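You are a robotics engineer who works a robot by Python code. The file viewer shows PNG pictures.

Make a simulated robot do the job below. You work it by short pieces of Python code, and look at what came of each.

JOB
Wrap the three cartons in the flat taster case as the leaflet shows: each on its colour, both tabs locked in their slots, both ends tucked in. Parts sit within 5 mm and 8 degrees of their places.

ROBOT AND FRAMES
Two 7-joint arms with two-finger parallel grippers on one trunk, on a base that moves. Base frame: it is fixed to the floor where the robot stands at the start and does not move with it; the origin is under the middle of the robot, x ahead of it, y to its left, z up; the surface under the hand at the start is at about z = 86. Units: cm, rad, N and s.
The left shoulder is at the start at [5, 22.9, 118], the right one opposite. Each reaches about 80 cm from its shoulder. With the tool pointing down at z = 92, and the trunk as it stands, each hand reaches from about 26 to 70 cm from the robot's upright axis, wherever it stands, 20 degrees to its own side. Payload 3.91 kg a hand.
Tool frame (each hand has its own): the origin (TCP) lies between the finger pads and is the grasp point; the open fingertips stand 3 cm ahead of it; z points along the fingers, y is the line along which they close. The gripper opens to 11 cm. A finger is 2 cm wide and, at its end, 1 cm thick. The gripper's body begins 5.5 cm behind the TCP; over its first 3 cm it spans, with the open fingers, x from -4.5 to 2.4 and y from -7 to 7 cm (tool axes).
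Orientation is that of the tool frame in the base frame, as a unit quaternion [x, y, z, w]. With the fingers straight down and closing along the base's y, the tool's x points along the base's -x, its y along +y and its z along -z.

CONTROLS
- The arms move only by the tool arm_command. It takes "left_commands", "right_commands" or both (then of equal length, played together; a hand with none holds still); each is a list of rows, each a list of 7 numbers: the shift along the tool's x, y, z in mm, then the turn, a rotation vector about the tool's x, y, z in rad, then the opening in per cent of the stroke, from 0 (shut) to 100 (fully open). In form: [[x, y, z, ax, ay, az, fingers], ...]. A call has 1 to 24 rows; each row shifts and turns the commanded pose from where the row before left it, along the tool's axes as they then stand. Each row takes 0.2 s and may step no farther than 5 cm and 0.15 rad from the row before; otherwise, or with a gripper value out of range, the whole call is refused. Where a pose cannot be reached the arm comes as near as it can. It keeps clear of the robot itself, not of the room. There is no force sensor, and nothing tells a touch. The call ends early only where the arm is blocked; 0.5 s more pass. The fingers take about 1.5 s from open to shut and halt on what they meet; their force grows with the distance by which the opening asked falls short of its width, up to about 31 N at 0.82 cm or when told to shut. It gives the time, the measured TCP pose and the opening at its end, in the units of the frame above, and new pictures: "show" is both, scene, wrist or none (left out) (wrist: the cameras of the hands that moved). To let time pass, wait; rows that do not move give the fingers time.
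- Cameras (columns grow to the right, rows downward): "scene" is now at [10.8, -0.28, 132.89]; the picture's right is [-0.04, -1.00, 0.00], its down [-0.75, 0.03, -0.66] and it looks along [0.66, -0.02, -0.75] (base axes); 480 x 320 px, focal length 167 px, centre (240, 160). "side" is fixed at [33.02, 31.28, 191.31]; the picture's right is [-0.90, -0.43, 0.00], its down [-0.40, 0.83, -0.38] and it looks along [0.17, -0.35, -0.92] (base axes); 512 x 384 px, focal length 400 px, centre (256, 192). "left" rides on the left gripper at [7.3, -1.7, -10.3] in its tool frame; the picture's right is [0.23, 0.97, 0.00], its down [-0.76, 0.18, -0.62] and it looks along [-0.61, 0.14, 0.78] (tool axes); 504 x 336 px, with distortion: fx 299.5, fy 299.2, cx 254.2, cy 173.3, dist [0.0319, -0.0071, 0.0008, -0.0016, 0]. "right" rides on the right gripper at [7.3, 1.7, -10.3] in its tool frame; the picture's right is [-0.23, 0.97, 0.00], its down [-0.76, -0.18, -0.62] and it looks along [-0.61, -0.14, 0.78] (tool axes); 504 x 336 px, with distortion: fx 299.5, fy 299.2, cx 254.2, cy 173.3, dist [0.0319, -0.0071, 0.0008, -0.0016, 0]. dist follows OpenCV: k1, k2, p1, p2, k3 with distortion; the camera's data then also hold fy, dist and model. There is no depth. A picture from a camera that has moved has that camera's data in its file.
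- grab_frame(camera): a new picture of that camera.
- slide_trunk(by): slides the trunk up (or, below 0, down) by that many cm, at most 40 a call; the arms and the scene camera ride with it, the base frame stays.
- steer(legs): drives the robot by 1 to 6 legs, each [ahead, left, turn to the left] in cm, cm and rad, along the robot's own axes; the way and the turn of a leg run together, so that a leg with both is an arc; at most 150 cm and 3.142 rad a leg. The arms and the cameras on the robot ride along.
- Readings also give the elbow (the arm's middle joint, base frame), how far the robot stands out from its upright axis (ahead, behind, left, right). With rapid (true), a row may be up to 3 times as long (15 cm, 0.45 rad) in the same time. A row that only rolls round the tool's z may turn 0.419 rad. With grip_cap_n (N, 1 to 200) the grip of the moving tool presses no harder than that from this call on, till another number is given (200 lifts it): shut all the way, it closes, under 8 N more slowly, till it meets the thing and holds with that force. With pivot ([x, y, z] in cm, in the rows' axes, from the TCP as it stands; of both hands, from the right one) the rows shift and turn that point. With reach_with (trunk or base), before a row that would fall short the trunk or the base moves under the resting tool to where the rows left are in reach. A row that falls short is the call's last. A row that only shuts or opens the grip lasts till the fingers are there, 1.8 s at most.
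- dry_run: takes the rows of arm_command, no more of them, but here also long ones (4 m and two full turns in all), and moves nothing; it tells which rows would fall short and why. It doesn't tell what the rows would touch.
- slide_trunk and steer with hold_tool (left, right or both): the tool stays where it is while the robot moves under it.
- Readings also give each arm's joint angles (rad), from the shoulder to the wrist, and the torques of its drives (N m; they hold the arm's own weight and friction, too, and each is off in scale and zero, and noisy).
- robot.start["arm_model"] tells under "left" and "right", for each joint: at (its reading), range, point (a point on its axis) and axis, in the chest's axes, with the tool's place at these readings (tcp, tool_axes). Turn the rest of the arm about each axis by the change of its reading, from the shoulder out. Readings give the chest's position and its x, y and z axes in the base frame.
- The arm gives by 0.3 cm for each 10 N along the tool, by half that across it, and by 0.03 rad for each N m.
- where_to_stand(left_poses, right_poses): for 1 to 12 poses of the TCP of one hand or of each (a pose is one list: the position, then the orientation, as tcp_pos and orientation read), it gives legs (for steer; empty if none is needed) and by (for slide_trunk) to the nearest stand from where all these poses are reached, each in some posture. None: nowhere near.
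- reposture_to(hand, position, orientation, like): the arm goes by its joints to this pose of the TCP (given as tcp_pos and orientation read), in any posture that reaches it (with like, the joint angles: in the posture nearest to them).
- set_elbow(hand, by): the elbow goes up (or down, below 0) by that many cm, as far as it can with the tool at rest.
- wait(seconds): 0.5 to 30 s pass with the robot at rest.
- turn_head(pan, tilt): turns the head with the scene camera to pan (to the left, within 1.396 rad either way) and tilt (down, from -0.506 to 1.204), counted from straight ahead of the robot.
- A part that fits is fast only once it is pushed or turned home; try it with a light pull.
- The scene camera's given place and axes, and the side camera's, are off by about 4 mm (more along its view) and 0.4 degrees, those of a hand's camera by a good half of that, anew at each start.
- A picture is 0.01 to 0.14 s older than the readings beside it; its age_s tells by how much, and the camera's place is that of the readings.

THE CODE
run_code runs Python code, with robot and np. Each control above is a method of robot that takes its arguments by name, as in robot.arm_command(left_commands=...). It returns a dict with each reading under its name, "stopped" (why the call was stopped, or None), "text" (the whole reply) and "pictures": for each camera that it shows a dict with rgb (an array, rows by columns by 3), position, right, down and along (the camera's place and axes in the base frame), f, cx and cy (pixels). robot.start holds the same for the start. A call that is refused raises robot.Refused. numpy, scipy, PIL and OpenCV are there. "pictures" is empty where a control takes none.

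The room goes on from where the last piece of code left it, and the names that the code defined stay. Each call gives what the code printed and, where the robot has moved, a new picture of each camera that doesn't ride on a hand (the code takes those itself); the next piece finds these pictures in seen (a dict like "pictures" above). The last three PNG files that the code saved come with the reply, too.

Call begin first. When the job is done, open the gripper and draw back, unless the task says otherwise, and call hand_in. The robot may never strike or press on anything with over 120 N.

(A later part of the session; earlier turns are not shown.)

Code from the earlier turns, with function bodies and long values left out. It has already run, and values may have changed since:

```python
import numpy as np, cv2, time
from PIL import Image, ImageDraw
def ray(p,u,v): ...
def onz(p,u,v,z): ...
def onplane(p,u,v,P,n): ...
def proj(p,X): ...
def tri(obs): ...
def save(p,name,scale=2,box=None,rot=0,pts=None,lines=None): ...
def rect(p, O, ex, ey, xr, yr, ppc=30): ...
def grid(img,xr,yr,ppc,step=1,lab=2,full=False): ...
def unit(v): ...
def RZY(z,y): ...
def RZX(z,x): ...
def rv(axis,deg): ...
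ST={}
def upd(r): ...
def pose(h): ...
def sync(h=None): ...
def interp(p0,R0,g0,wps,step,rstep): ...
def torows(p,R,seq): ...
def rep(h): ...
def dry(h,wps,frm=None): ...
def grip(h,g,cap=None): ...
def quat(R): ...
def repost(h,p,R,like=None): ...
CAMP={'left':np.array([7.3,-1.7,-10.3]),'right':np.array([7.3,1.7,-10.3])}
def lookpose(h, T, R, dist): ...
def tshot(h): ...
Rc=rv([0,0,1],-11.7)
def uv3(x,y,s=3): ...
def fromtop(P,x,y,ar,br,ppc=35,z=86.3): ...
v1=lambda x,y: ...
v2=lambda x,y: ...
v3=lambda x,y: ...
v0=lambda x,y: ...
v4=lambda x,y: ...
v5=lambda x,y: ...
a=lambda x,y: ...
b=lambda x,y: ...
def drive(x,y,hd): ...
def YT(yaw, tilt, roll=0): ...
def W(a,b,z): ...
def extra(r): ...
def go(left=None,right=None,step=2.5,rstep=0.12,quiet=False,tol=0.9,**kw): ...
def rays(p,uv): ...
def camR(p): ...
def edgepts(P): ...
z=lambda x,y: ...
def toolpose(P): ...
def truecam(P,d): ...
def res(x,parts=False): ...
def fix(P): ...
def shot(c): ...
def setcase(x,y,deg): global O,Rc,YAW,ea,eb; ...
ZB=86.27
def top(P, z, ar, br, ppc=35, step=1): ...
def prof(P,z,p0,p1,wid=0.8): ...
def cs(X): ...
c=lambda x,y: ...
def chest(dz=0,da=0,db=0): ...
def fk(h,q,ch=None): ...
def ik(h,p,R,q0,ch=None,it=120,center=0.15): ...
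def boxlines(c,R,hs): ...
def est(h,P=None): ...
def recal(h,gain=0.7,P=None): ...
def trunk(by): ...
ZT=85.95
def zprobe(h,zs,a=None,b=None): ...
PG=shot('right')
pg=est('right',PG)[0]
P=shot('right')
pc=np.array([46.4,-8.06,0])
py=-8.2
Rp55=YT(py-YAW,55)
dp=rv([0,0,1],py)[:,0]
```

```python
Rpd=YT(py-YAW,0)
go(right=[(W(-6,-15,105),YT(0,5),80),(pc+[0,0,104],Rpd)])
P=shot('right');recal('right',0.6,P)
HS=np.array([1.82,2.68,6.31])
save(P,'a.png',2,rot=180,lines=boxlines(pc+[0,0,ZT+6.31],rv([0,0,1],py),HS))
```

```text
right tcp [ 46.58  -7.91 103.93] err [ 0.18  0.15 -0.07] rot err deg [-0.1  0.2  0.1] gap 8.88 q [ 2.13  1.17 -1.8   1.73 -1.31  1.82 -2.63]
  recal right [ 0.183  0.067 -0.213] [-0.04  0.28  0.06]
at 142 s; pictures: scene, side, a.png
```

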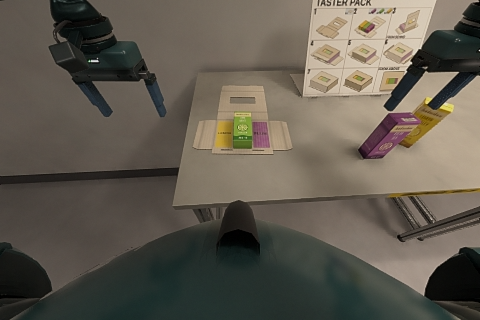

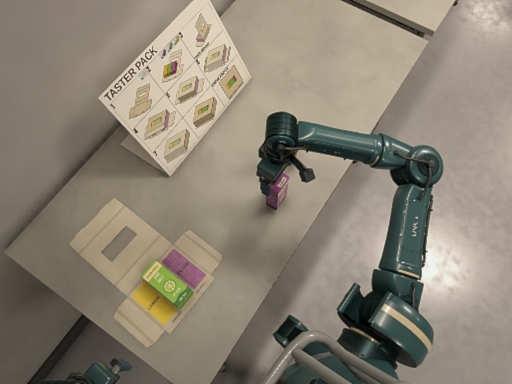

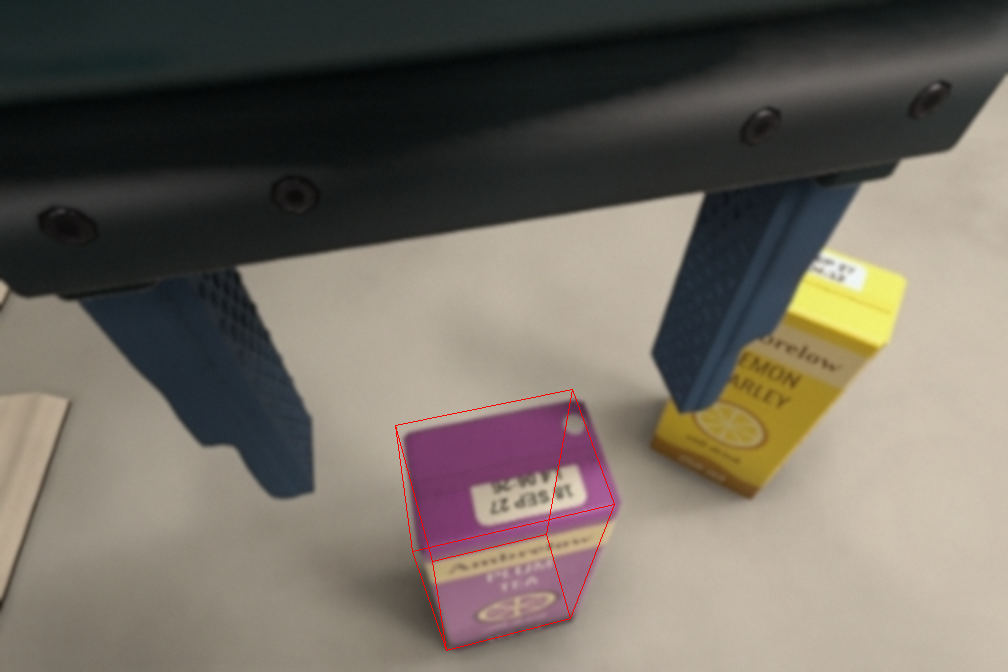

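```python
def stage(c,R,via=None):
    go(right=[(c+[0,0,96.4],R)],step=1.5)
    grip('right',0,cap=16);assert 3.3<ST['right_finger_gap']<5.6
    go(right=[(c+[0,0,99.5],R)],step=1.2)
    go(right=(via or [])+[(W(5,-22.75,99.5),YT(0,0)),(W(5,-22.75,97),None)],step=2)
    zprobe('right',[96.7,96.45,96.25])
    grip('right',80)
    go(right=[(W(5,-22.75,104),None),(W(-3,-22.75,105),YT(0,20)),(W(-5,-22.75,102),YT(0,55)),(W(-3,-22.75,96.5),YT(0,55))])
    P=shot('right');recal('right',0.5,P)
    save(P,'a.png',2,rot=180,lines=boxlines(W(5,-22.75,ZT+6.31),Rc,HS))
stage(pc+[-0.1,-0.1,0],Rpd)
```

```text
right tcp [46.2  -8.21 96.57] err [-0.1  -0.05  0.17] rot err deg [0.  0.1 0.1] gap 8.88 q [ 2.04  1.23 -1.89  1.83 -1.39  1.66 -2.63]
  right tcp [46.29 -8.3  96.57] err [-0.01 -0.14  0.17] rot err deg [-0.  -0.1  0.2] gap 5.37 q [ 2.04  1.23 -1.89  1.83 -1.39  1.65 -2.63]
  right tcp [46.3  -8.32 99.8 ] err [ 0.   -0.16  0.3 ] rot err deg [-0.1 -0.2  0.2] gap 5.37 q [ 2.08  1.22 -1.84  1.8  -1.36  1.73 -2.63]
  right tcp [61.32  2.   97.2 ] err [-0.026 -0.027  0.2  ] rot err deg [ 0.   0.  -0.1] gap 5.37 q [ 1.9   0.65 -1.83  1.34 -1.31  1.57 -2.49]
cmd 96.7 cam 96.78 tcp 96.82 tq [15.47, -0.13, 5.74, -1.65, -0.01, 0.06, 0.08]
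cmd 96.45 cam 96.59 tcp 96.77 tq [14.49, -0.4, 5.61, -1.71, -0.04, -0.12, 0.0]
cmd 96.25 cam 96.58 tcp 96.77 tq [13.88, -0.59, 4.93, -1.68, 0.13, 0.14, 0.04]
  right tcp [61.31  1.91 96.41] err [-0.036 -0.117  0.16 ] rot err deg [-0.  -0.1 -0.1] gap 8.76 q [ 1.88  0.66 -1.84  1.35 -1.32  1.55 -2.48]
  right tcp [53.66  3.73 96.68] err [0.135 0.018 0.18 ] rot err deg [ 0.1  0.1 -0.2] gap 8.76 q [ 1.89  1.15 -1.95  2.38 -2.51  1.19 -1.66]
  recal right [ 0.105 -0.019  0.116] [ 0.11  0.11 -0.25]
at 155 s; pictures: scene, side, a.png
```

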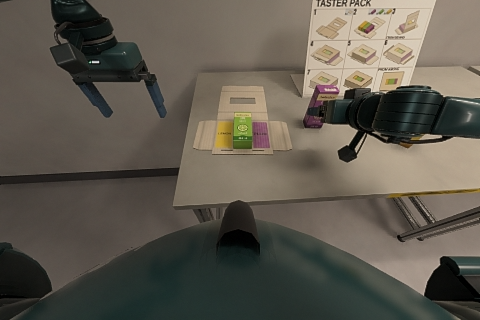

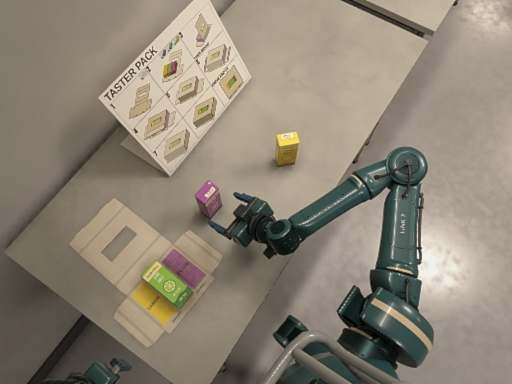

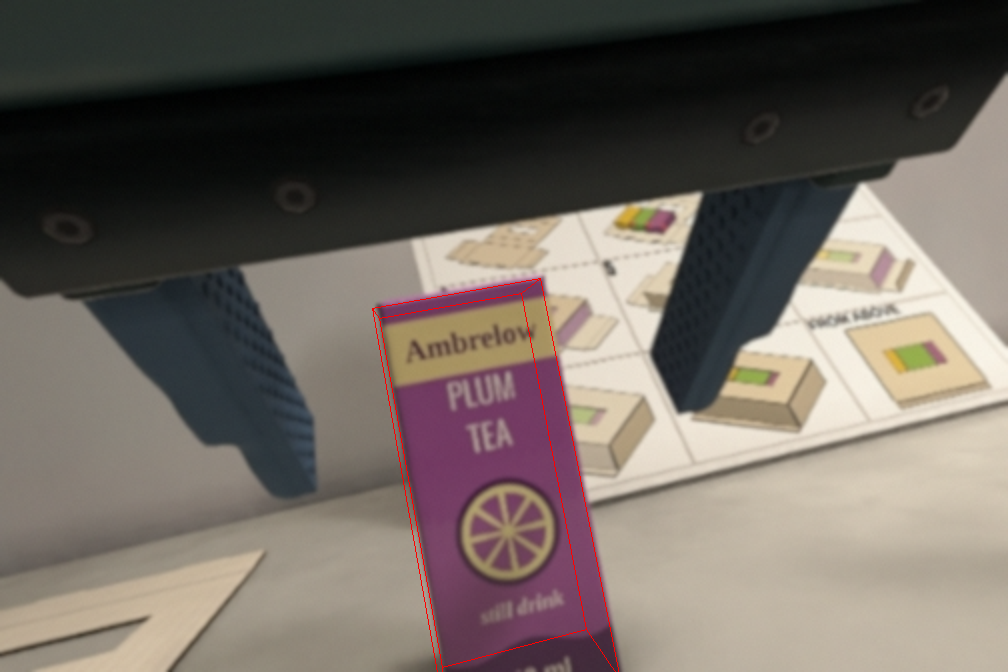

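```python
def layflat(b0):
    go(right=[(W(-1,b0,95),None),(W(3.2,b0,93.2),None)],step=1.2)
    grip('right',0,cap=20);assert 5.2<ST['right_finger_gap']<5.6
    go(right=[(W(3.2,b0,97),None)],step=1.2)
    go(right=[(W(1,b0,98),YT(0,10)),(W(-1,-22.5,93),YT(0,-35))],rstep=0.08)
    go(right=[(W(-1,-22.5,90.2),None)],step=1)
    zprobe('right',[89.9,89.6,89.35])
    grip('right',80)
    go(right=[(W(1,-22.5,93),None),(W(-1,-22.5,99),YT(0,-20))])
    PA=shot('right')
    go(right=[(W(-4,-22.5,99),YT(0,3))])
    PB=shot('right');recal('right',0.5,PB)
    A=top(PA,ZT+3.65,(-11,7),(-28,-17),45);B=top(PB,ZT+3.65,(-11,7),(-28,-17),45)
    I=Image.new('RGB',(A.width*2,A.height));I.paste(A,(0,0));I.paste(B,(A.width,0));I.save('a.png')
layflat(-22.8)
```

```text
right tcp [59.55  2.16 93.35] err [-0.026 -0.198  0.15 ] rot err deg [-0.   0.1 -0.1] gap 8.76 q [ 1.82  1.03 -1.99  2.15 -2.57  1.05 -1.64]
  right tcp [59.57  2.18 93.39] err [-0.006 -0.178  0.19 ] rot err deg [-0.   0.1 -0.1] gap 5.35 q [ 1.82  1.03 -1.99  2.15 -2.57  1.05 -1.64]
  right tcp [59.5   2.17 97.18] err [-0.076 -0.188  0.18 ] rot err deg [0.  0.2 0. ] gap 5.37 q [ 1.91  1.04 -1.96  2.16 -2.45  1.08 -1.71]
  right tcp [55.53  3.37 92.99] err [-0.003 -0.165 -0.01 ] rot err deg [ 0.2  0.2 -0.3] gap 5.37 q [ 1.76  0.51 -1.93  1.07 -0.98  1.95 -2.59]
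  right tcp [55.56  3.41 90.33] err [ 0.027 -0.125  0.13 ] rot err deg [ 0.1  0.  -0.2] gap 5.37 q [ 1.71  0.51 -1.94  1.07 -1.01  1.91 -2.6 ]
cmd 89.9 cam 89.95 tcp 89.97 tq [16.5, -0.47, 4.82, -1.64, 0.41, 0.72, 0.04]
cmd 89.6 cam 89.73 tcp 89.75 tq [16.57, 0.79, 4.84, -1.16, 0.36, 0.76, 0.08]
cmd 89.35 cam 89.42 tcp 89.5 tq [16.29, -0.17, 4.65, -1.7, 0.4, 0.74, 0.02]
  right tcp [55.46  3.31 89.51] err [-0.073 -0.225  0.16 ] rot err deg [ 0.2 -0.  -0.3] gap 8.76 q [ 1.72  0.5  -1.97  1.06 -0.99  1.88 -2.62]
  right tcp [55.34  3.32 98.98] err [-0.193 -0.215 -0.02 ] rot err deg [-0.2 -0.2  0.2] gap 8.76 q [ 1.94  0.63 -1.9   1.31 -1.05  1.83 -2.49]
  right tcp [52.51  4.1  99.08] err [-0.09  -0.067  0.08 ] rot err deg [ 0.2 -0.4  0.1] gap 8.76 q [ 2.05  0.88 -1.87  1.81 -1.3   1.54 -2.26]
  recal right [ 0.01  -0.114  0.09 ] [ 0.12 -0.34  0.13]
at 170 s; pictures: scene, side, a.png
```

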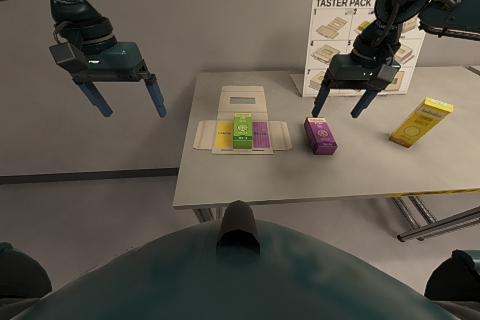

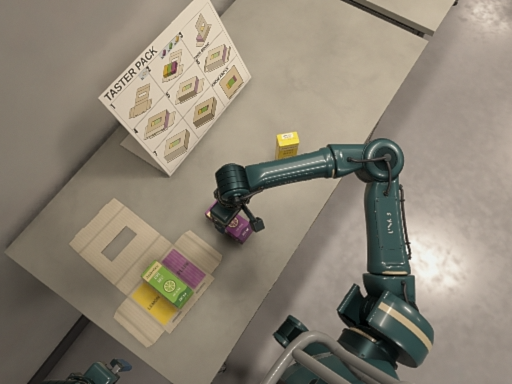

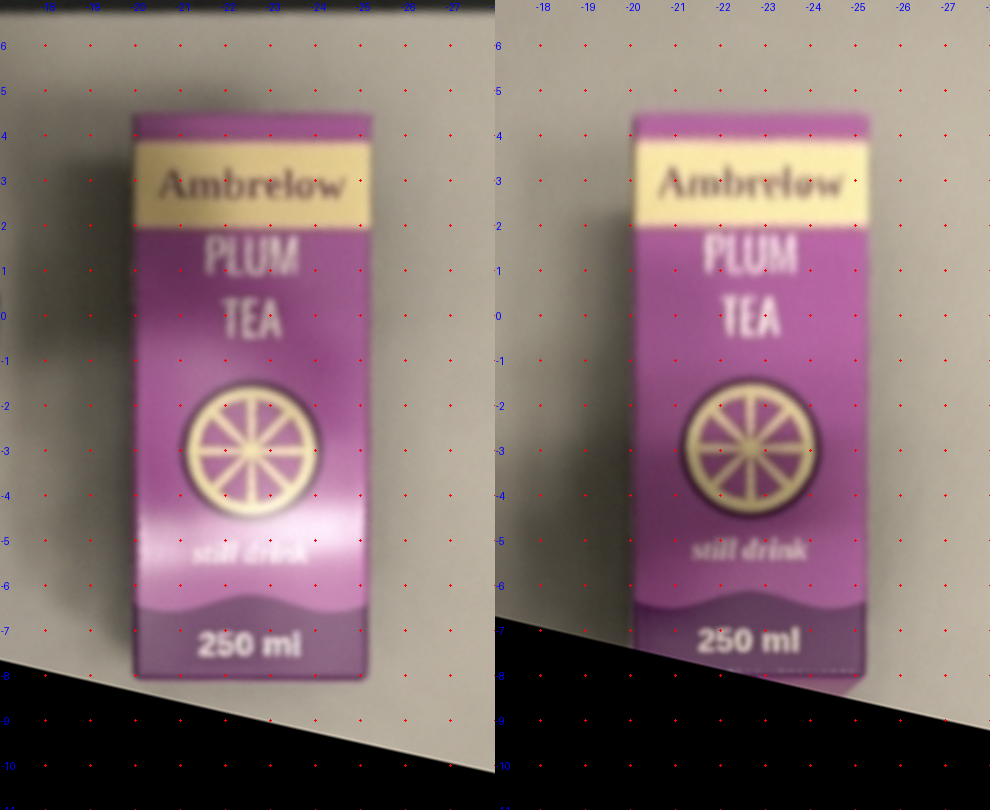

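```python
def carry(a0,b0,b1):
    go(right=[(W(a0,b0,94),YT(0,0),70)])
    recal('right',0.5)
    go(right=[(W(a0,b0,90.75),None)],step=1)
    PG=shot('right');pg=est('right',PG)[0];print(cs(pg))
    grip('right',0,cap=18);assert 5.2<ST['right_finger_gap']<5.6
    go(right=[(W(a0,b0,97),None)],step=1.2)
    go(right=[(W(0,b1,97),None)])
    recal('right',0.5)
    go(right=[(W(0,b1,93.6),None)],step=1)
    P=shot('right');print(cs(est('right',P)[0]))
    A=top(P,ZB+3.65,(-9,7),(b1-8,b1+8),40);B=top(P,ZT+3.65+est('right',P)[0][2]-pg[2],(-9,7),(b1-8,b1+8),40)
    I=Image.new('RGB',(A.width*2,A.height));I.paste(A,(0,0));I.paste(B,(A.width,0));I.save('a.png')
carry(-1.78,-22.63,-6.95)
```

```text
right tcp [54.65  3.55 94.26] err [-0.093 -0.023  0.26 ] rot err deg [-0.3  0.2  0.1] gap 7.69 q [ 1.95  0.81 -1.93  1.7  -1.32  1.47 -2.31]
  recal right [ 0.053 -0.08   0.311] [-0.28  0.22  0.07]
  right tcp [54.72  3.46 90.84] err [-0.023 -0.113  0.09 ] rot err deg [-0.2 -0.1  0.1] gap 7.69 q [ 1.89  0.82 -1.95  1.72 -1.38  1.41 -2.3 ]
[ -1.815 -22.646  90.838]
  right tcp [54.68  3.44 90.83] err [-0.063 -0.133  0.08 ] rot err deg [ 0.2 -0.2  0.1] gap 5.37 q [ 1.89  0.82 -1.95  1.72 -1.38  1.4  -2.3 ]
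  right tcp [54.46  3.66 96.97] err [-0.283  0.087 -0.03 ] rot err deg [ 0.2 -0.2  0.1] gap 5.35 q [ 1.99  0.81 -1.9   1.69 -1.29  1.52 -2.32]
  right tcp [59.67 18.53 96.97] err [-0.116  0.004 -0.03 ] rot err deg [ 0.2 -0.2  0.1] gap 5.35 q [ 1.94  0.38 -1.85  1.48 -1.22  1.47 -2.1 ]
  recal right [-0.057 -0.107 -0.094] [ 0.26 -0.21  0.05]
  right tcp [59.79 18.45 93.55] err [ 0.004 -0.076 -0.05 ] rot err deg [ 0.1 -0.1  0. ] gap 5.35 q [ 1.88  0.38 -1.87  1.5  -1.26  1.42 -2.09]
[ 0.02  -7.044 93.556]
at 178 s; pictures: scene, side, a.png
```

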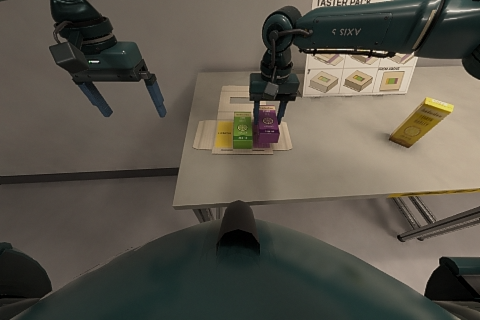

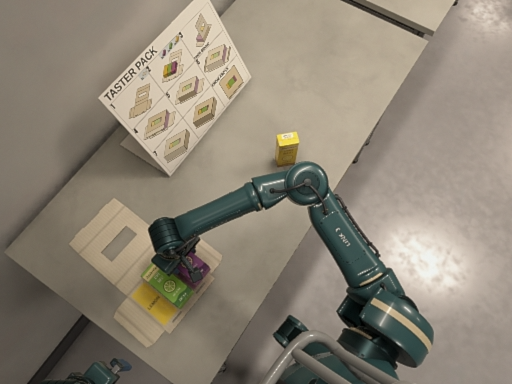

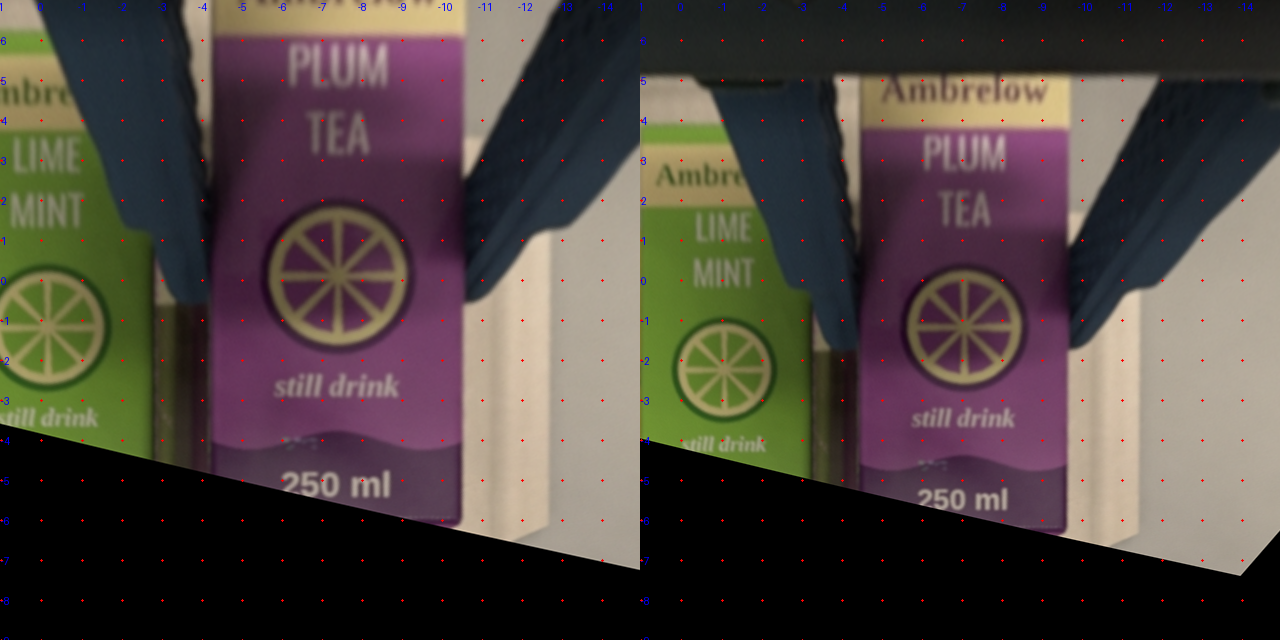

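```python
go(right=[(W(0,-6.95,91.6),None)],step=0.7)
zprobe('right',[91.3,91.1,90.95])
grip('right',54)
go(right=[(W(0,-6.95,96),None)],step=1)
go(right=[(W(0,-11.6,97),YT(-90,0),65)])
P=shot('right');recal('right',0.6,P)
top(P,ZB+3.65,(-9,9),(-16,2),40).save('a.png')
```

```text
right tcp [59.72 18.43 91.7 ] err [-0.066 -0.096  0.1  ] rot err deg [ 0.1 -0.1  0. ] gap 5.35 q [ 1.85  0.38 -1.89  1.51 -1.29  1.38 -2.08]
cmd 91.3 cam 91.33 tcp 91.4 tq [15.48, 0.61, 5.9, -2.39, 0.01, 0.05, 0.02]
cmd 91.1 cam 90.99 tcp 91.19 tq [15.38, 0.77, 6.03, -1.92, -0.05, 0.0, 0.02]
cmd 90.95 cam 90.95 tcp 91.15 tq [14.71, 0.56, 5.53, -1.8, 0.1, 0.14, 0.06]
  right tcp [59.77 18.53 91.  ] err [-0.016  0.004  0.05 ] rot err deg [ 0.1 -0.1  0. ] gap 5.94 q [ 1.84  0.38 -1.89  1.5  -1.3   1.37 -2.08]
  right tcp [59.76 18.5  95.99] err [-0.026 -0.026 -0.01 ] rot err deg [ 0.1 -0.1  0. ] gap 5.94 q [ 1.93  0.38 -1.86  1.48 -1.23  1.46 -2.1 ]
  right tcp [58.72 13.92 97.01] err [-0.087 -0.06   0.01 ] rot err deg [ 0.1 -0.1 -0.2] gap 7.15 q [ 2.07  0.46 -2.04  1.54 -1.11  1.37 -0.64]
  recal right [-0.045  0.009 -0.02 ] [ 0.07 -0.11 -0.24]
at 186 s; pictures: scene, side, a.png
```

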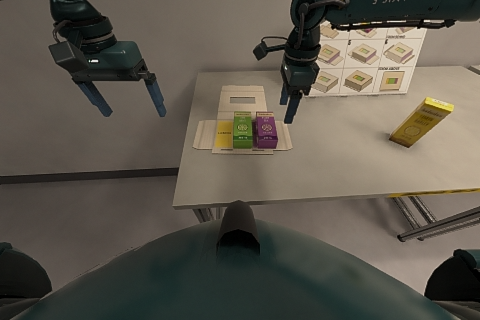

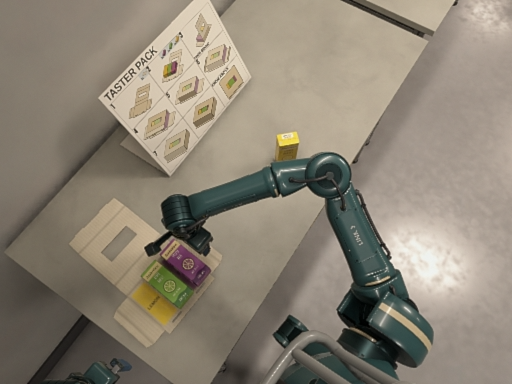

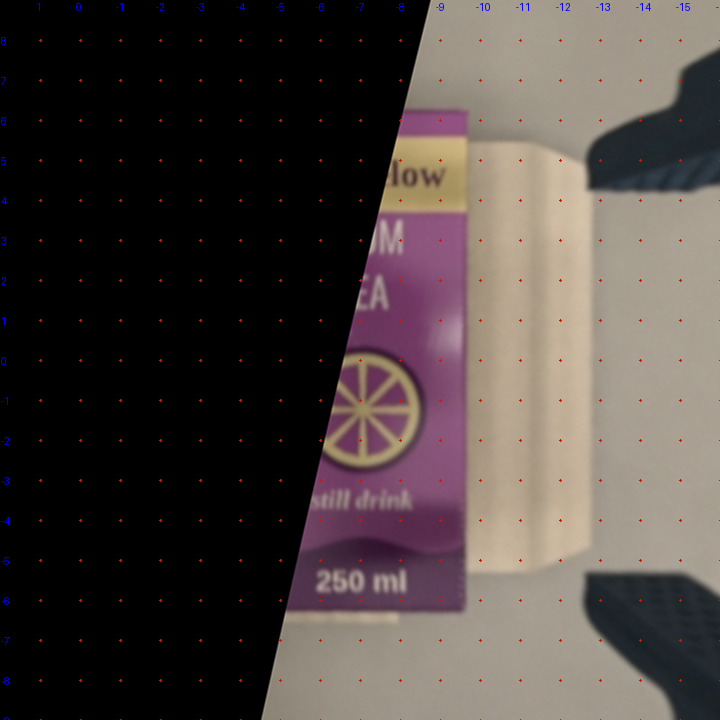

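```python
go(right=[(W(0,-11.6,90.2),None)],step=1.5)
go(right=[(W(0,-10.9,90.2),None),(W(0,-9.3,90.2),None)],step=0.2)
P=shot('right');print(cs(est('right',P)[0]))
A=top(P,ZB+3.65,(-9,9),(-14,2),40)
go(right=[(W(0,-10.5,90.2),None),(W(0,-10.5,97),None),(W(-1,-4,103),YT(0,-10),100)],step=2)
P=shot('right');recal('right',0.5,P)
top(P,ZB+3.65,(-9,9),(-12,10),40).save('a.png');top(P,ZB,(-9,9),(-12,10),40).save('b.png');A.save('c.png')
```

```text
right tcp [58.76 13.86 90.07] err [-0.047 -0.12  -0.13 ] rot err deg [ 0.  -0.   0.1] gap 7.15 q [ 1.97  0.45 -2.11  1.57 -1.19  1.24 -0.61]
  right tcp [59.32 16.17 90.29] err [ 0.029 -0.059  0.09 ] rot err deg [-0.1 -0.   0.1] gap 7.15 q [ 1.96  0.39 -2.09  1.54 -1.18  1.24 -0.57]
[ 0.009 -9.318 90.172]
  right tcp [ 59.25  21.65 103.01] err [-0.18  0.03  0.01] rot err deg [-0.2 -0.2  0.1] gap 10.95 q [ 1.96  0.24 -1.75  1.23 -1.04  1.73 -2.16]
  recal right [-0.061  0.054 -0.081] [-0.18 -0.12  0.04]
at 194 s; pictures: scene, side, a.png, b.png, c.png
```

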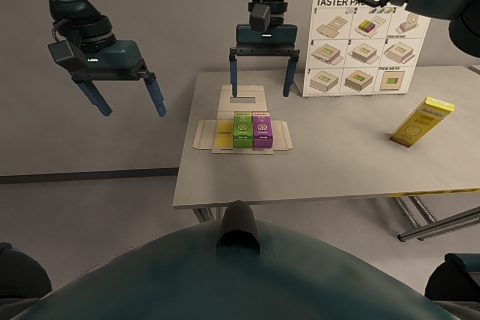

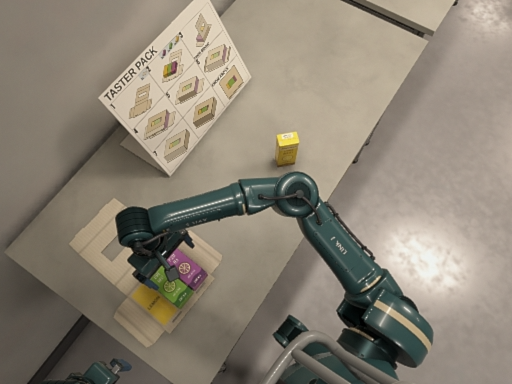

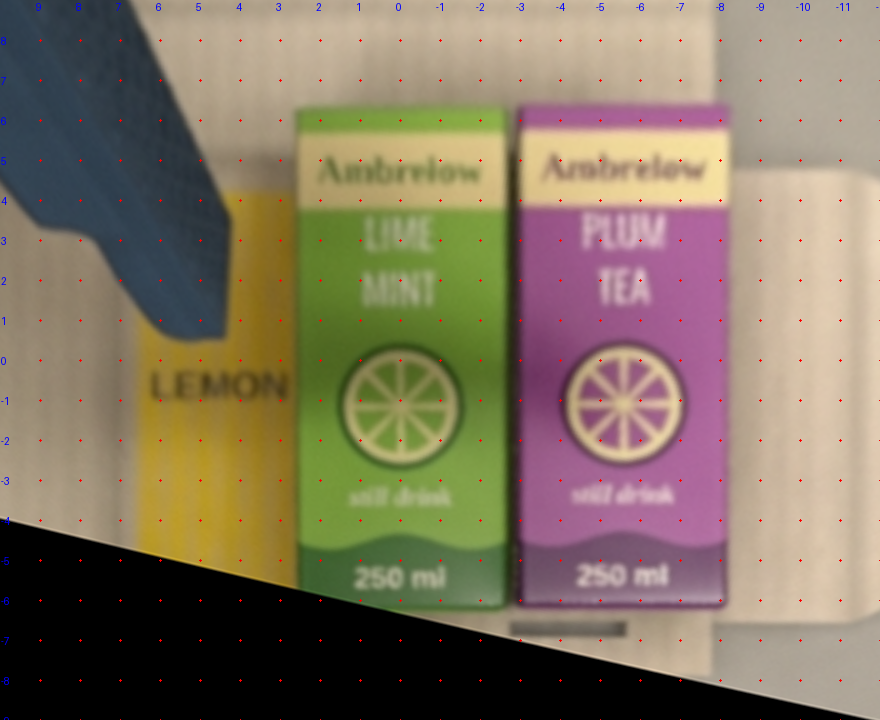

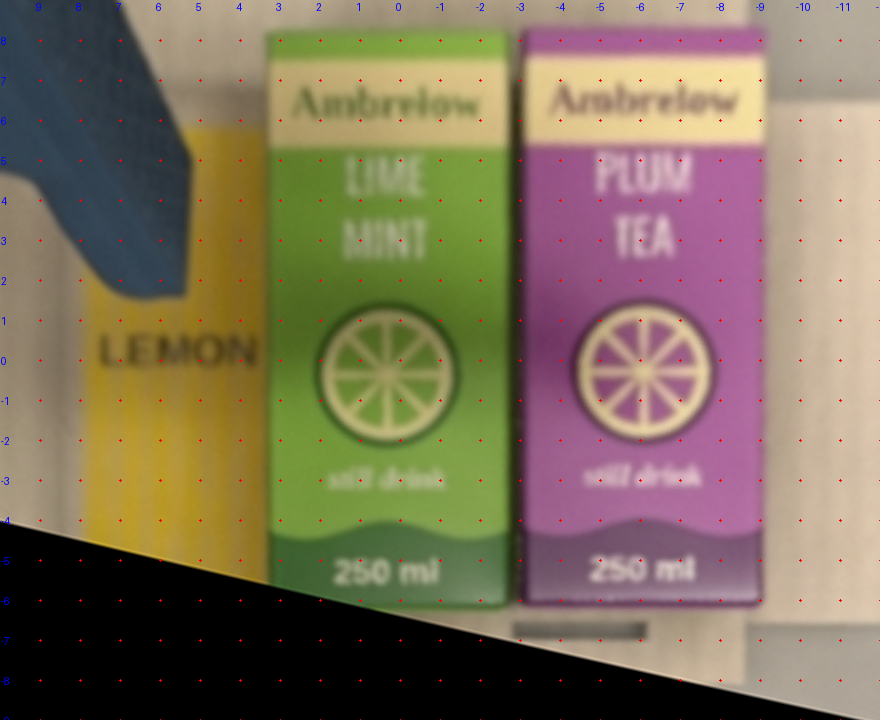

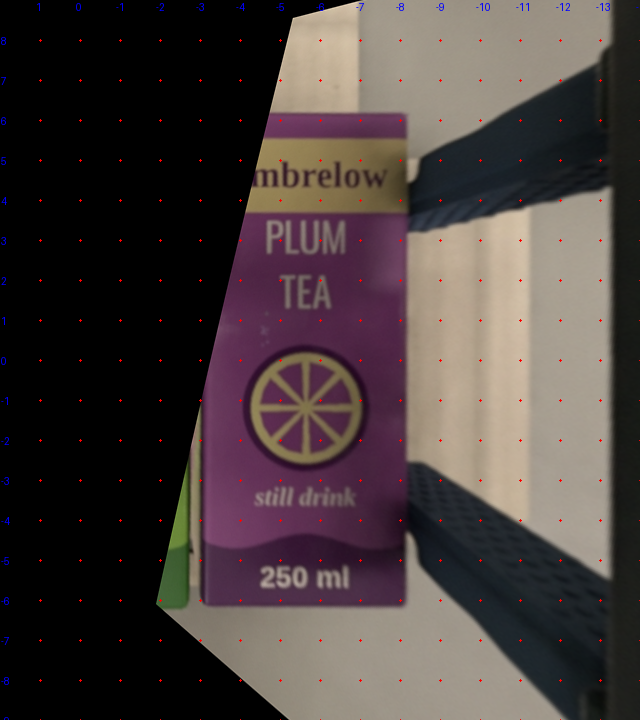

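```python
yc=np.array([49.1,-20.65,0]);yy=-52
Ryd=YT(yy-YAW,0)
go(right=[(W(-3,-25,104),YT(-10,0),80),(yc+[0,0,104],Ryd)])
P=shot('right');recal('right',0.6,P)
save(P,'a.png',2,rot=180,lines=boxlines(yc+[0,0,ZT+6.31],rv([0,0,1],yy),HS))
```

```text
right tcp [ 49.22 -20.36 104.04] err [0.12 0.29 0.04] rot err deg [0.  0.4 0. ] gap 8.84 q [ 2.12  1.12 -1.9   1.26 -1.4   1.81 -2.31]
  recal right [0.036 0.356 0.041] [0.16 0.31 0.01]
at 199 s; pictures: scene, side, a.png
```

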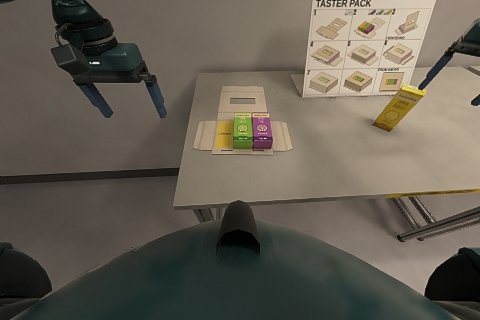

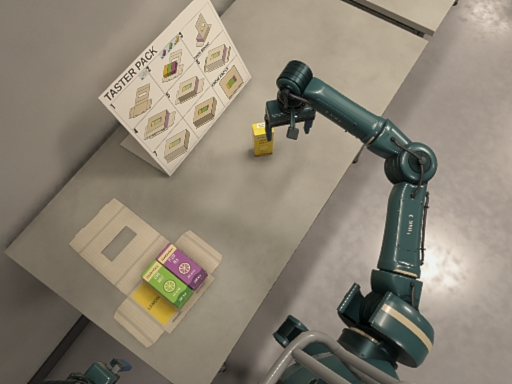

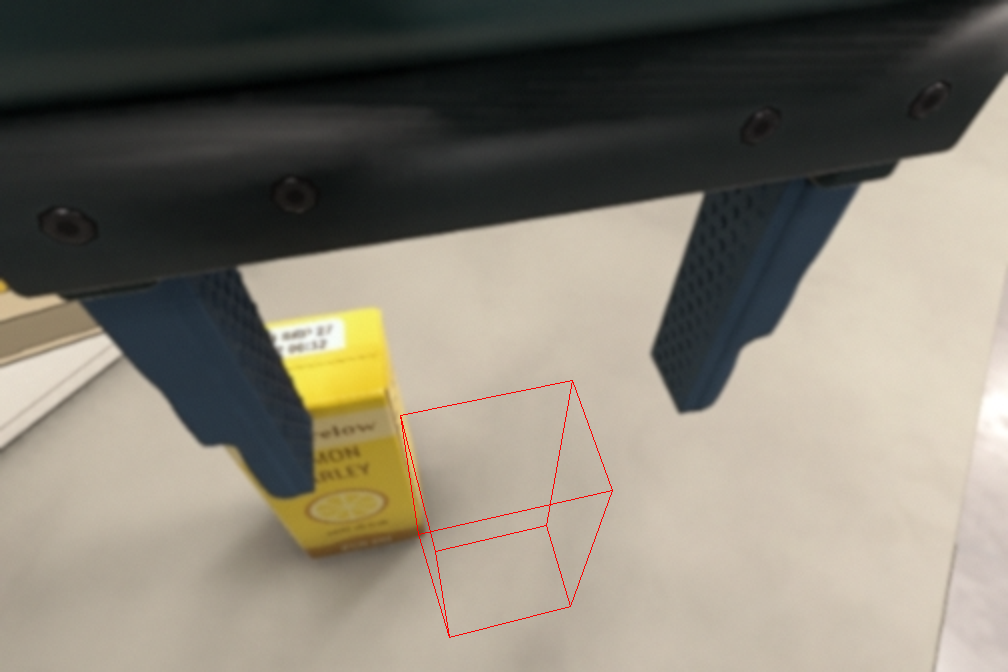

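```python
for q in ([1.96,0.24,-1.75,1.23,-1.04,1.73,-2.16],[1.96,0.39,-2.09,1.54,-1.18,1.24,-0.57],ST['right_joint angles']):
    _,_,pts,_=fk('right',q);print('elbow',pts[3],'wrist',pts[5])
print(ST['right_elbow'],ST['chest position'])
q=np.array([1.96,0.24,-1.75,1.23,-1.04,1.73,-2.16])
seq=interp(W(-1,-4,103),YT(0,-10),80,[(W(-3,-25,104),YT(-10,0),80),(yc+[0,0,104],Ryd)],5,0.2)
for p,R,g in seq:
    q,e,m=ik('right',p,R,q,it=15,center=0);_,_,pts,_=fk('right',q);print(p,'elbow',pts[3],'cam',p+R@CAMP['right'])
u2=lambda x,y:uv3(x,y,2)
B=[onz(P,*u2(309,557),ZT),onz(P,*u2(424,535),ZT)];Tt=[onz(P,*u2(383,308),ZT+12.62),onz(P,*u2(389,392),ZT+12.62)]
print(B,Tt)
S=shot('side');save(S,'b.png',5,box=(220,80,340,200))
```

```text
elbow [ 39.47    1.77  119.384] wrist [ 62.536  20.922 121.671]
elbow [ 37.588  -2.658 118.323] wrist [ 59.278  16.138 109.358]
elbow [ 20.279 -16.155 115.587] wrist [ 49.12  -20.462 122.917]
[20.4, -16.31, 115.79] [12.72, 36.5, 108.11]
[ 58.154  17.599 103.2  ] elbow [ 37.447  -1.89  119.721] cam [ 52.958  20.691 114.412]
[ 56.878  13.577 103.4  ] elbow [ 35.064  -5.191 119.812] cam [ 51.424  16.97  114.4  ]
[ 55.603   9.556 103.6  ] elbow [ 32.45   -8.071 119.643] cam [ 49.908  13.255 114.378]
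[ 54.327   5.534 103.8  ] elbow [ 29.687 -10.538 119.224] cam [ 48.41    9.545 114.344]
[ 53.051   1.513 104.   ] elbow [ 26.868 -12.592 118.578] cam [ 46.932   5.841 114.3  ]
[ 52.261  -2.92  104.   ] elbow [ 24.759 -13.92  117.831] cam [ 46.625   2.021 114.3  ]
[ 51.471  -7.352 104.   ] elbow [ 22.962 -14.886 117.119] cam [ 46.379  -1.852 114.3  ]
[ 50.681 -11.785 104.   ] elbow [ 21.563 -15.542 116.507] cam [ 46.188  -5.785 114.3  ]
[ 49.89  -16.217 104.   ] elbow [ 20.637 -15.938 116.05 ] cam [ 46.046  -9.783 114.3  ]
[ 49.1  -20.65 104.  ] elbow [ 20.264 -16.105 115.791] cam [ 45.945 -13.851 114.3  ]
[array([ 57.486, -17.808,  85.95 ]), array([ 53.184, -20.89 ,  85.95 ])] [array([ 55.017, -23.784,  98.57 ]), array([ 53.074, -20.984,  98.57 ])]
at 199 s; pictures: b.png
```

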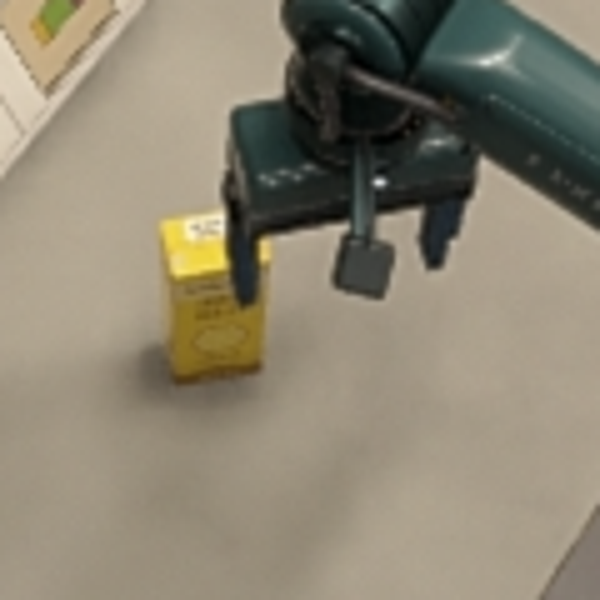

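```python
yc=np.array([56.35,-20.85,0]);yy=-54.5
Ryd=YT(yy-YAW,0)
go(right=[(yc+[0,0,104],Ryd)])
P=shot('right');recal('right',0.6,P)
save(P,'a.png',2,rot=180,lines=boxlines(yc+[0,0,ZT+6.31],rv([0,0,1],yy),HS))
```

```text
right tcp [ 56.39 -20.87 104.16] err [ 0.04 -0.02  0.16] rot err deg [0.1 0.4 0.2] gap 8.84 q [ 2.    0.84 -1.87  0.85 -1.37  1.77 -2.42]
  recal right [ 0.086 -0.039  0.113] [0.02 0.32 0.25]
at 200 s; pictures: scene, side, a.png
```

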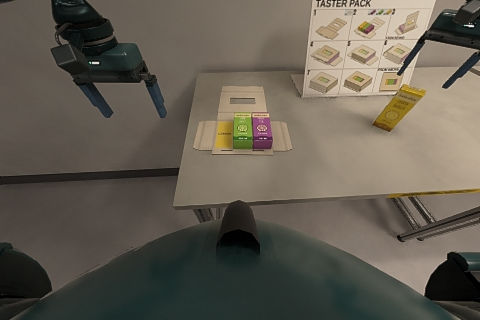

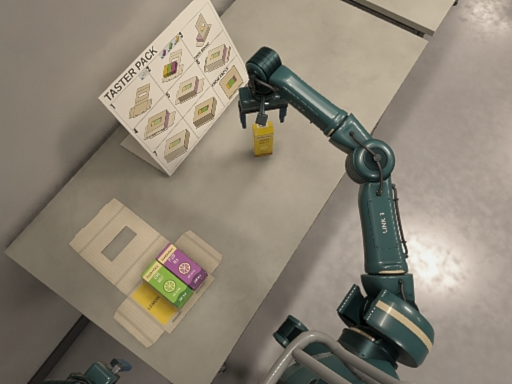

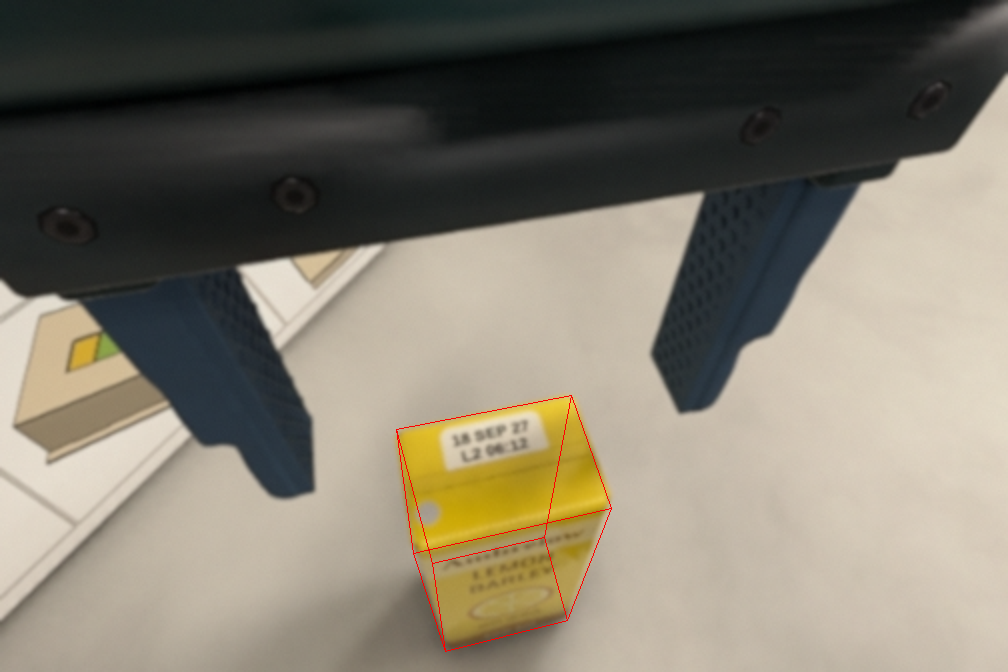

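```python
stage(yc,Ryd)
```

```text
right tcp [ 56.31 -21.14  96.3 ] err [-0.04 -0.29 -0.1 ] rot err deg [-0.2 -0.4  0.2] gap 8.84 q [ 1.87  0.93 -1.87  1.   -1.39  1.61 -2.36]
  right tcp [ 56.23 -21.09  96.47] err [-0.12 -0.24  0.07] rot err deg [-0.2 -0.2 -0.3] gap 5.38 q [ 1.87  0.92 -1.87  0.99 -1.39  1.61 -2.35]
  right tcp [ 56.23 -21.04  99.46] err [-0.12 -0.19 -0.04] rot err deg [-0.2 -0.2 -0.2] gap 5.39 q [ 1.96  0.9  -1.92  0.96 -1.35  1.67 -2.37]
  right tcp [61.34  1.84 96.88] err [-0.006 -0.187 -0.12 ] rot err deg [-0.3 -0.3 -0.2] gap 5.39 q [ 1.89  0.66 -1.83  1.35 -1.32  1.56 -2.48]
cmd 96.7 cam 96.39 tcp 96.6 tq [15.81, -0.18, 6.19, -1.38, -0.07, -0.06, 0.06]
cmd 96.45 cam 96.37 tcp 96.42 tq [14.28, -1.24, 5.64, -1.44, 0.04, -0.08, -0.02]
cmd 96.25 cam 96.35 tcp 96.41 tq [12.4, -0.76, 4.61, -1.31, 0.13, -0.2, 0.03]
  right tcp [61.28  1.75 96.15] err [-0.066 -0.277 -0.1  ] rot err deg [-0.3 -0.2 -0.2] gap 8.78 q [ 1.87  0.66 -1.84  1.35 -1.33  1.55 -2.48]
  right tcp [53.46  3.55 96.43] err [-0.065 -0.162 -0.07 ] rot err deg [-0.3  0.  -0.3] gap 8.78 q [ 1.88  1.16 -1.94  2.39 -2.52  1.19 -1.66]
  recal right [-0.042 -0.198 -0.135] [-0.26  0.03 -0.27]
at 214 s; pictures: scene, side, a.png
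```

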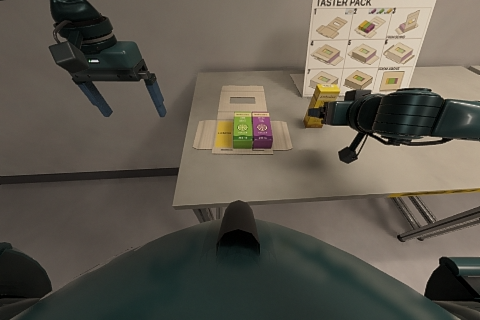

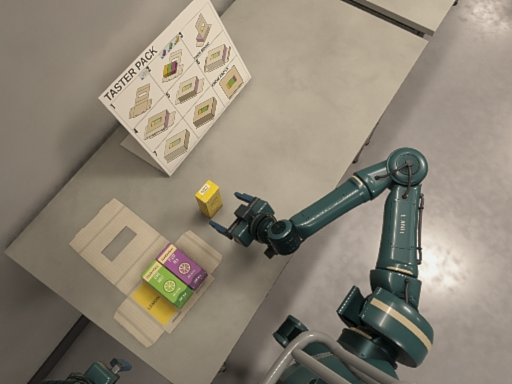

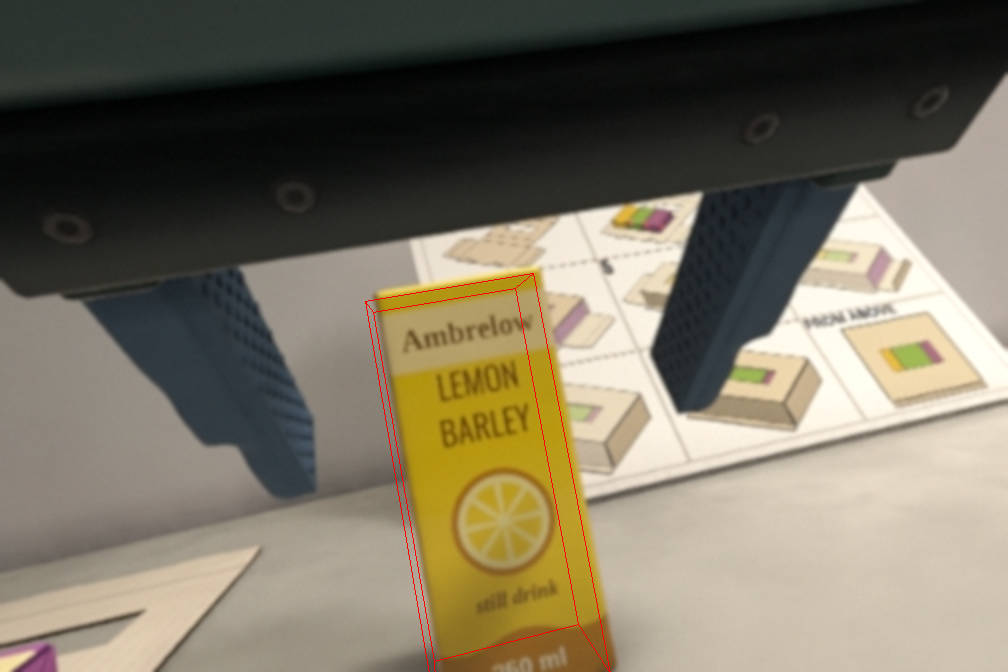

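```python
layflat(-22.95)
```

```text
right tcp [59.68  2.08 93.22] err [ 0.136 -0.131  0.02 ] rot err deg [-0.1  0.   0. ] gap 8.78 q [ 1.8   1.03 -1.98  2.14 -2.59  1.05 -1.64]
  right tcp [59.68  2.08 93.23] err [ 0.136 -0.131  0.03 ] rot err deg [-0.1  0.  -0.1] gap 5.35 q [ 1.8   1.03 -1.98  2.14 -2.59  1.05 -1.64]
  right tcp [59.52  2.18 96.93] err [-0.024 -0.031 -0.07 ] rot err deg [-0.   0.  -0.1] gap 5.35 q [ 1.9   1.04 -1.96  2.15 -2.45  1.07 -1.72]
  right tcp [55.54  3.48 92.93] err [ 0.007 -0.055 -0.07 ] rot err deg [-0.  -0.4 -0. ] gap 5.35 q [ 1.75  0.51 -1.92  1.07 -1.    1.94 -2.59]
  right tcp [55.73  3.54 90.23] err [0.197 0.005 0.03 ] rot err deg [-0.  -0.2 -0. ] gap 5.35 q [ 1.7   0.5  -1.92  1.05 -1.03  1.91 -2.61]
cmd 89.9 cam 89.77 tcp 89.76 tq [16.77, 0.85, 4.61, -1.4, 0.42, 0.75, 0.03]
cmd 89.6 cam 89.53 tcp 89.58 tq [16.72, 0.16, 4.68, -1.79, 0.41, 0.81, 0.05]
cmd 89.35 cam 89.19 tcp 89.22 tq [15.67, -0.26, 4.38, -1.72, 0.35, 0.65, 0.02]
  right tcp [55.71  3.46 89.22] err [ 0.177 -0.075 -0.13 ] rot err deg [-0.  -0.2 -0. ] gap 8.78 q [ 1.68  0.5  -1.92  1.05 -1.04  1.89 -2.61]
  right tcp [55.64  3.53 98.98] err [ 0.107 -0.005 -0.02 ] rot err deg [-0.2 -0.2  0.1] gap 8.78 q [ 1.94  0.62 -1.9   1.3  -1.05  1.83 -2.49]
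  right tcp [52.67  4.2  98.91] err [ 0.07   0.033 -0.09 ] rot err deg [ 0.1 -0.2 -0. ] gap 8.78 q [ 2.06  0.87 -1.89  1.81 -1.3   1.52 -2.26]
  recal right [ 0.071 -0.07  -0.147] [ 0.06 -0.26  0.02]
at 229 s; pictures: scene, side, a.png
```

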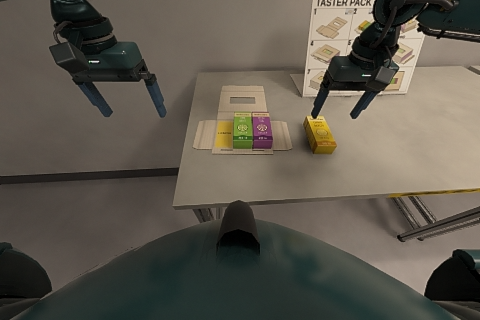

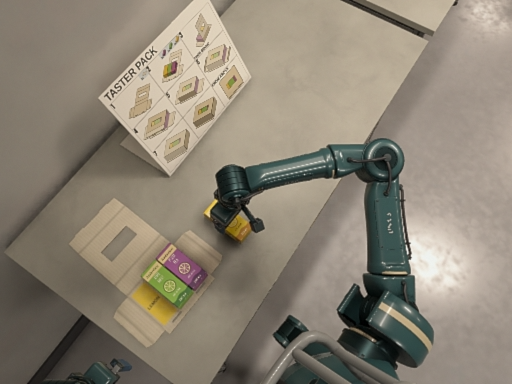

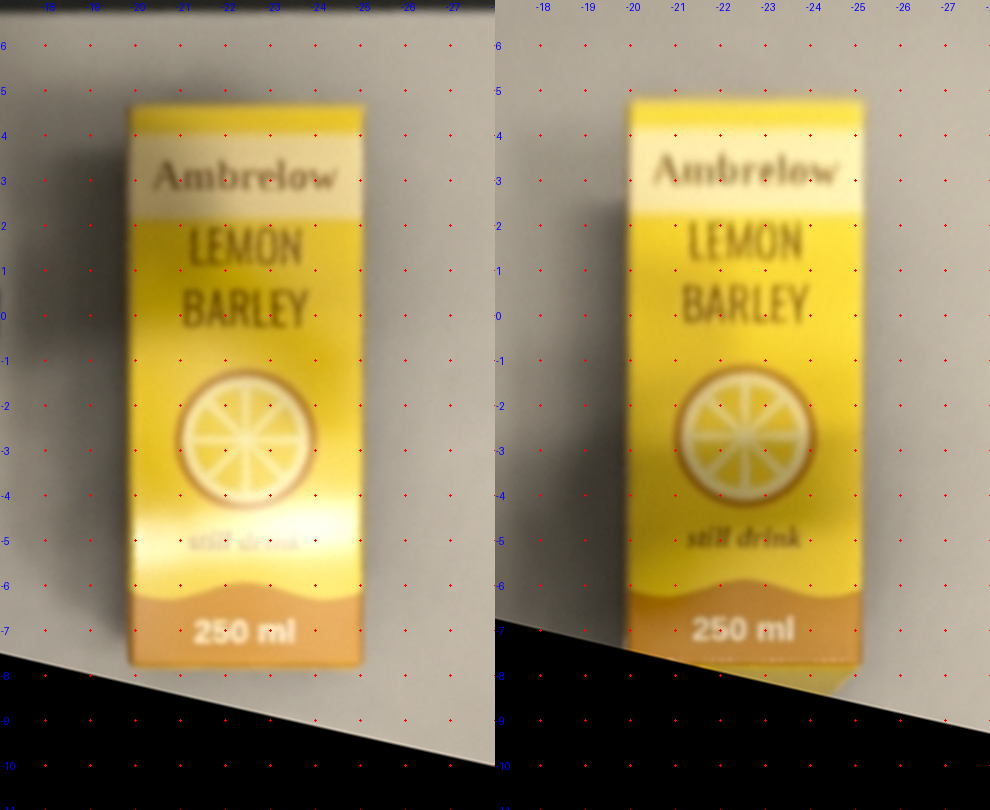

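```python
go(left=[(W(-6,32,104),YT(0,0))])
carry(-1.53,-22.5,6.95)
```

```text
left tcp [ 62.07  57.67 104.  ] err [-0.055 -0.196  0.   ] rot err deg [-0.2  0.5 -0. ] gap 10.99 q [ 2.2   1.02 -1.91  1.73  1.92 -1.72  0.68]
  right tcp [54.98  3.35 93.88] err [-0.035 -0.297 -0.12 ] rot err deg [-0.  -0.2  0.1] gap 7.67 q [ 1.94  0.81 -1.92  1.7  -1.33  1.47 -2.31]
  recal right [-0.049 -0.215 -0.14 ] [ 0.01 -0.17  0.1 ]
  right tcp [55.12  3.58 90.8 ] err [ 0.105 -0.067  0.05 ] rot err deg [-0.  -0.1  0.1] gap 7.67 q [ 1.88  0.81 -1.93  1.7  -1.38  1.41 -2.3 ]
[ -1.392 -22.373  90.799]
  right tcp [55.12  3.57 90.79] err [ 0.105 -0.077  0.04 ] rot err deg [-0.  -0.3  0.1] gap 5.35 q [ 1.88  0.81 -1.93  1.7  -1.38  1.41 -2.3 ]
  right tcp [55.04  3.69 97.03] err [0.025 0.043 0.03 ] rot err deg [-0.  -0.3  0. ] gap 5.35 q [ 1.99  0.8  -1.9   1.67 -1.29  1.52 -2.32]
  right tcp [62.74 31.93 97.07] err [ 0.026 -0.184  0.07 ] rot err deg [-0.1 -0.1  0. ] gap 5.35 q [ 1.88 -0.04 -1.79  1.12 -1.2   1.51 -2.04]
  recal right [ 0.093 -0.147  0.024] [-0.21 -0.12  0.04]
  right tcp [62.79 32.12 93.69] err [0.076 0.006 0.09 ] rot err deg [-0.  -0.1  0. ] gap 5.35 q [ 1.83 -0.04 -1.82  1.13 -1.23  1.46 -2.02]
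[ 0.09   7.001 93.723]
at 239 s; pictures: scene, side, a.png
```

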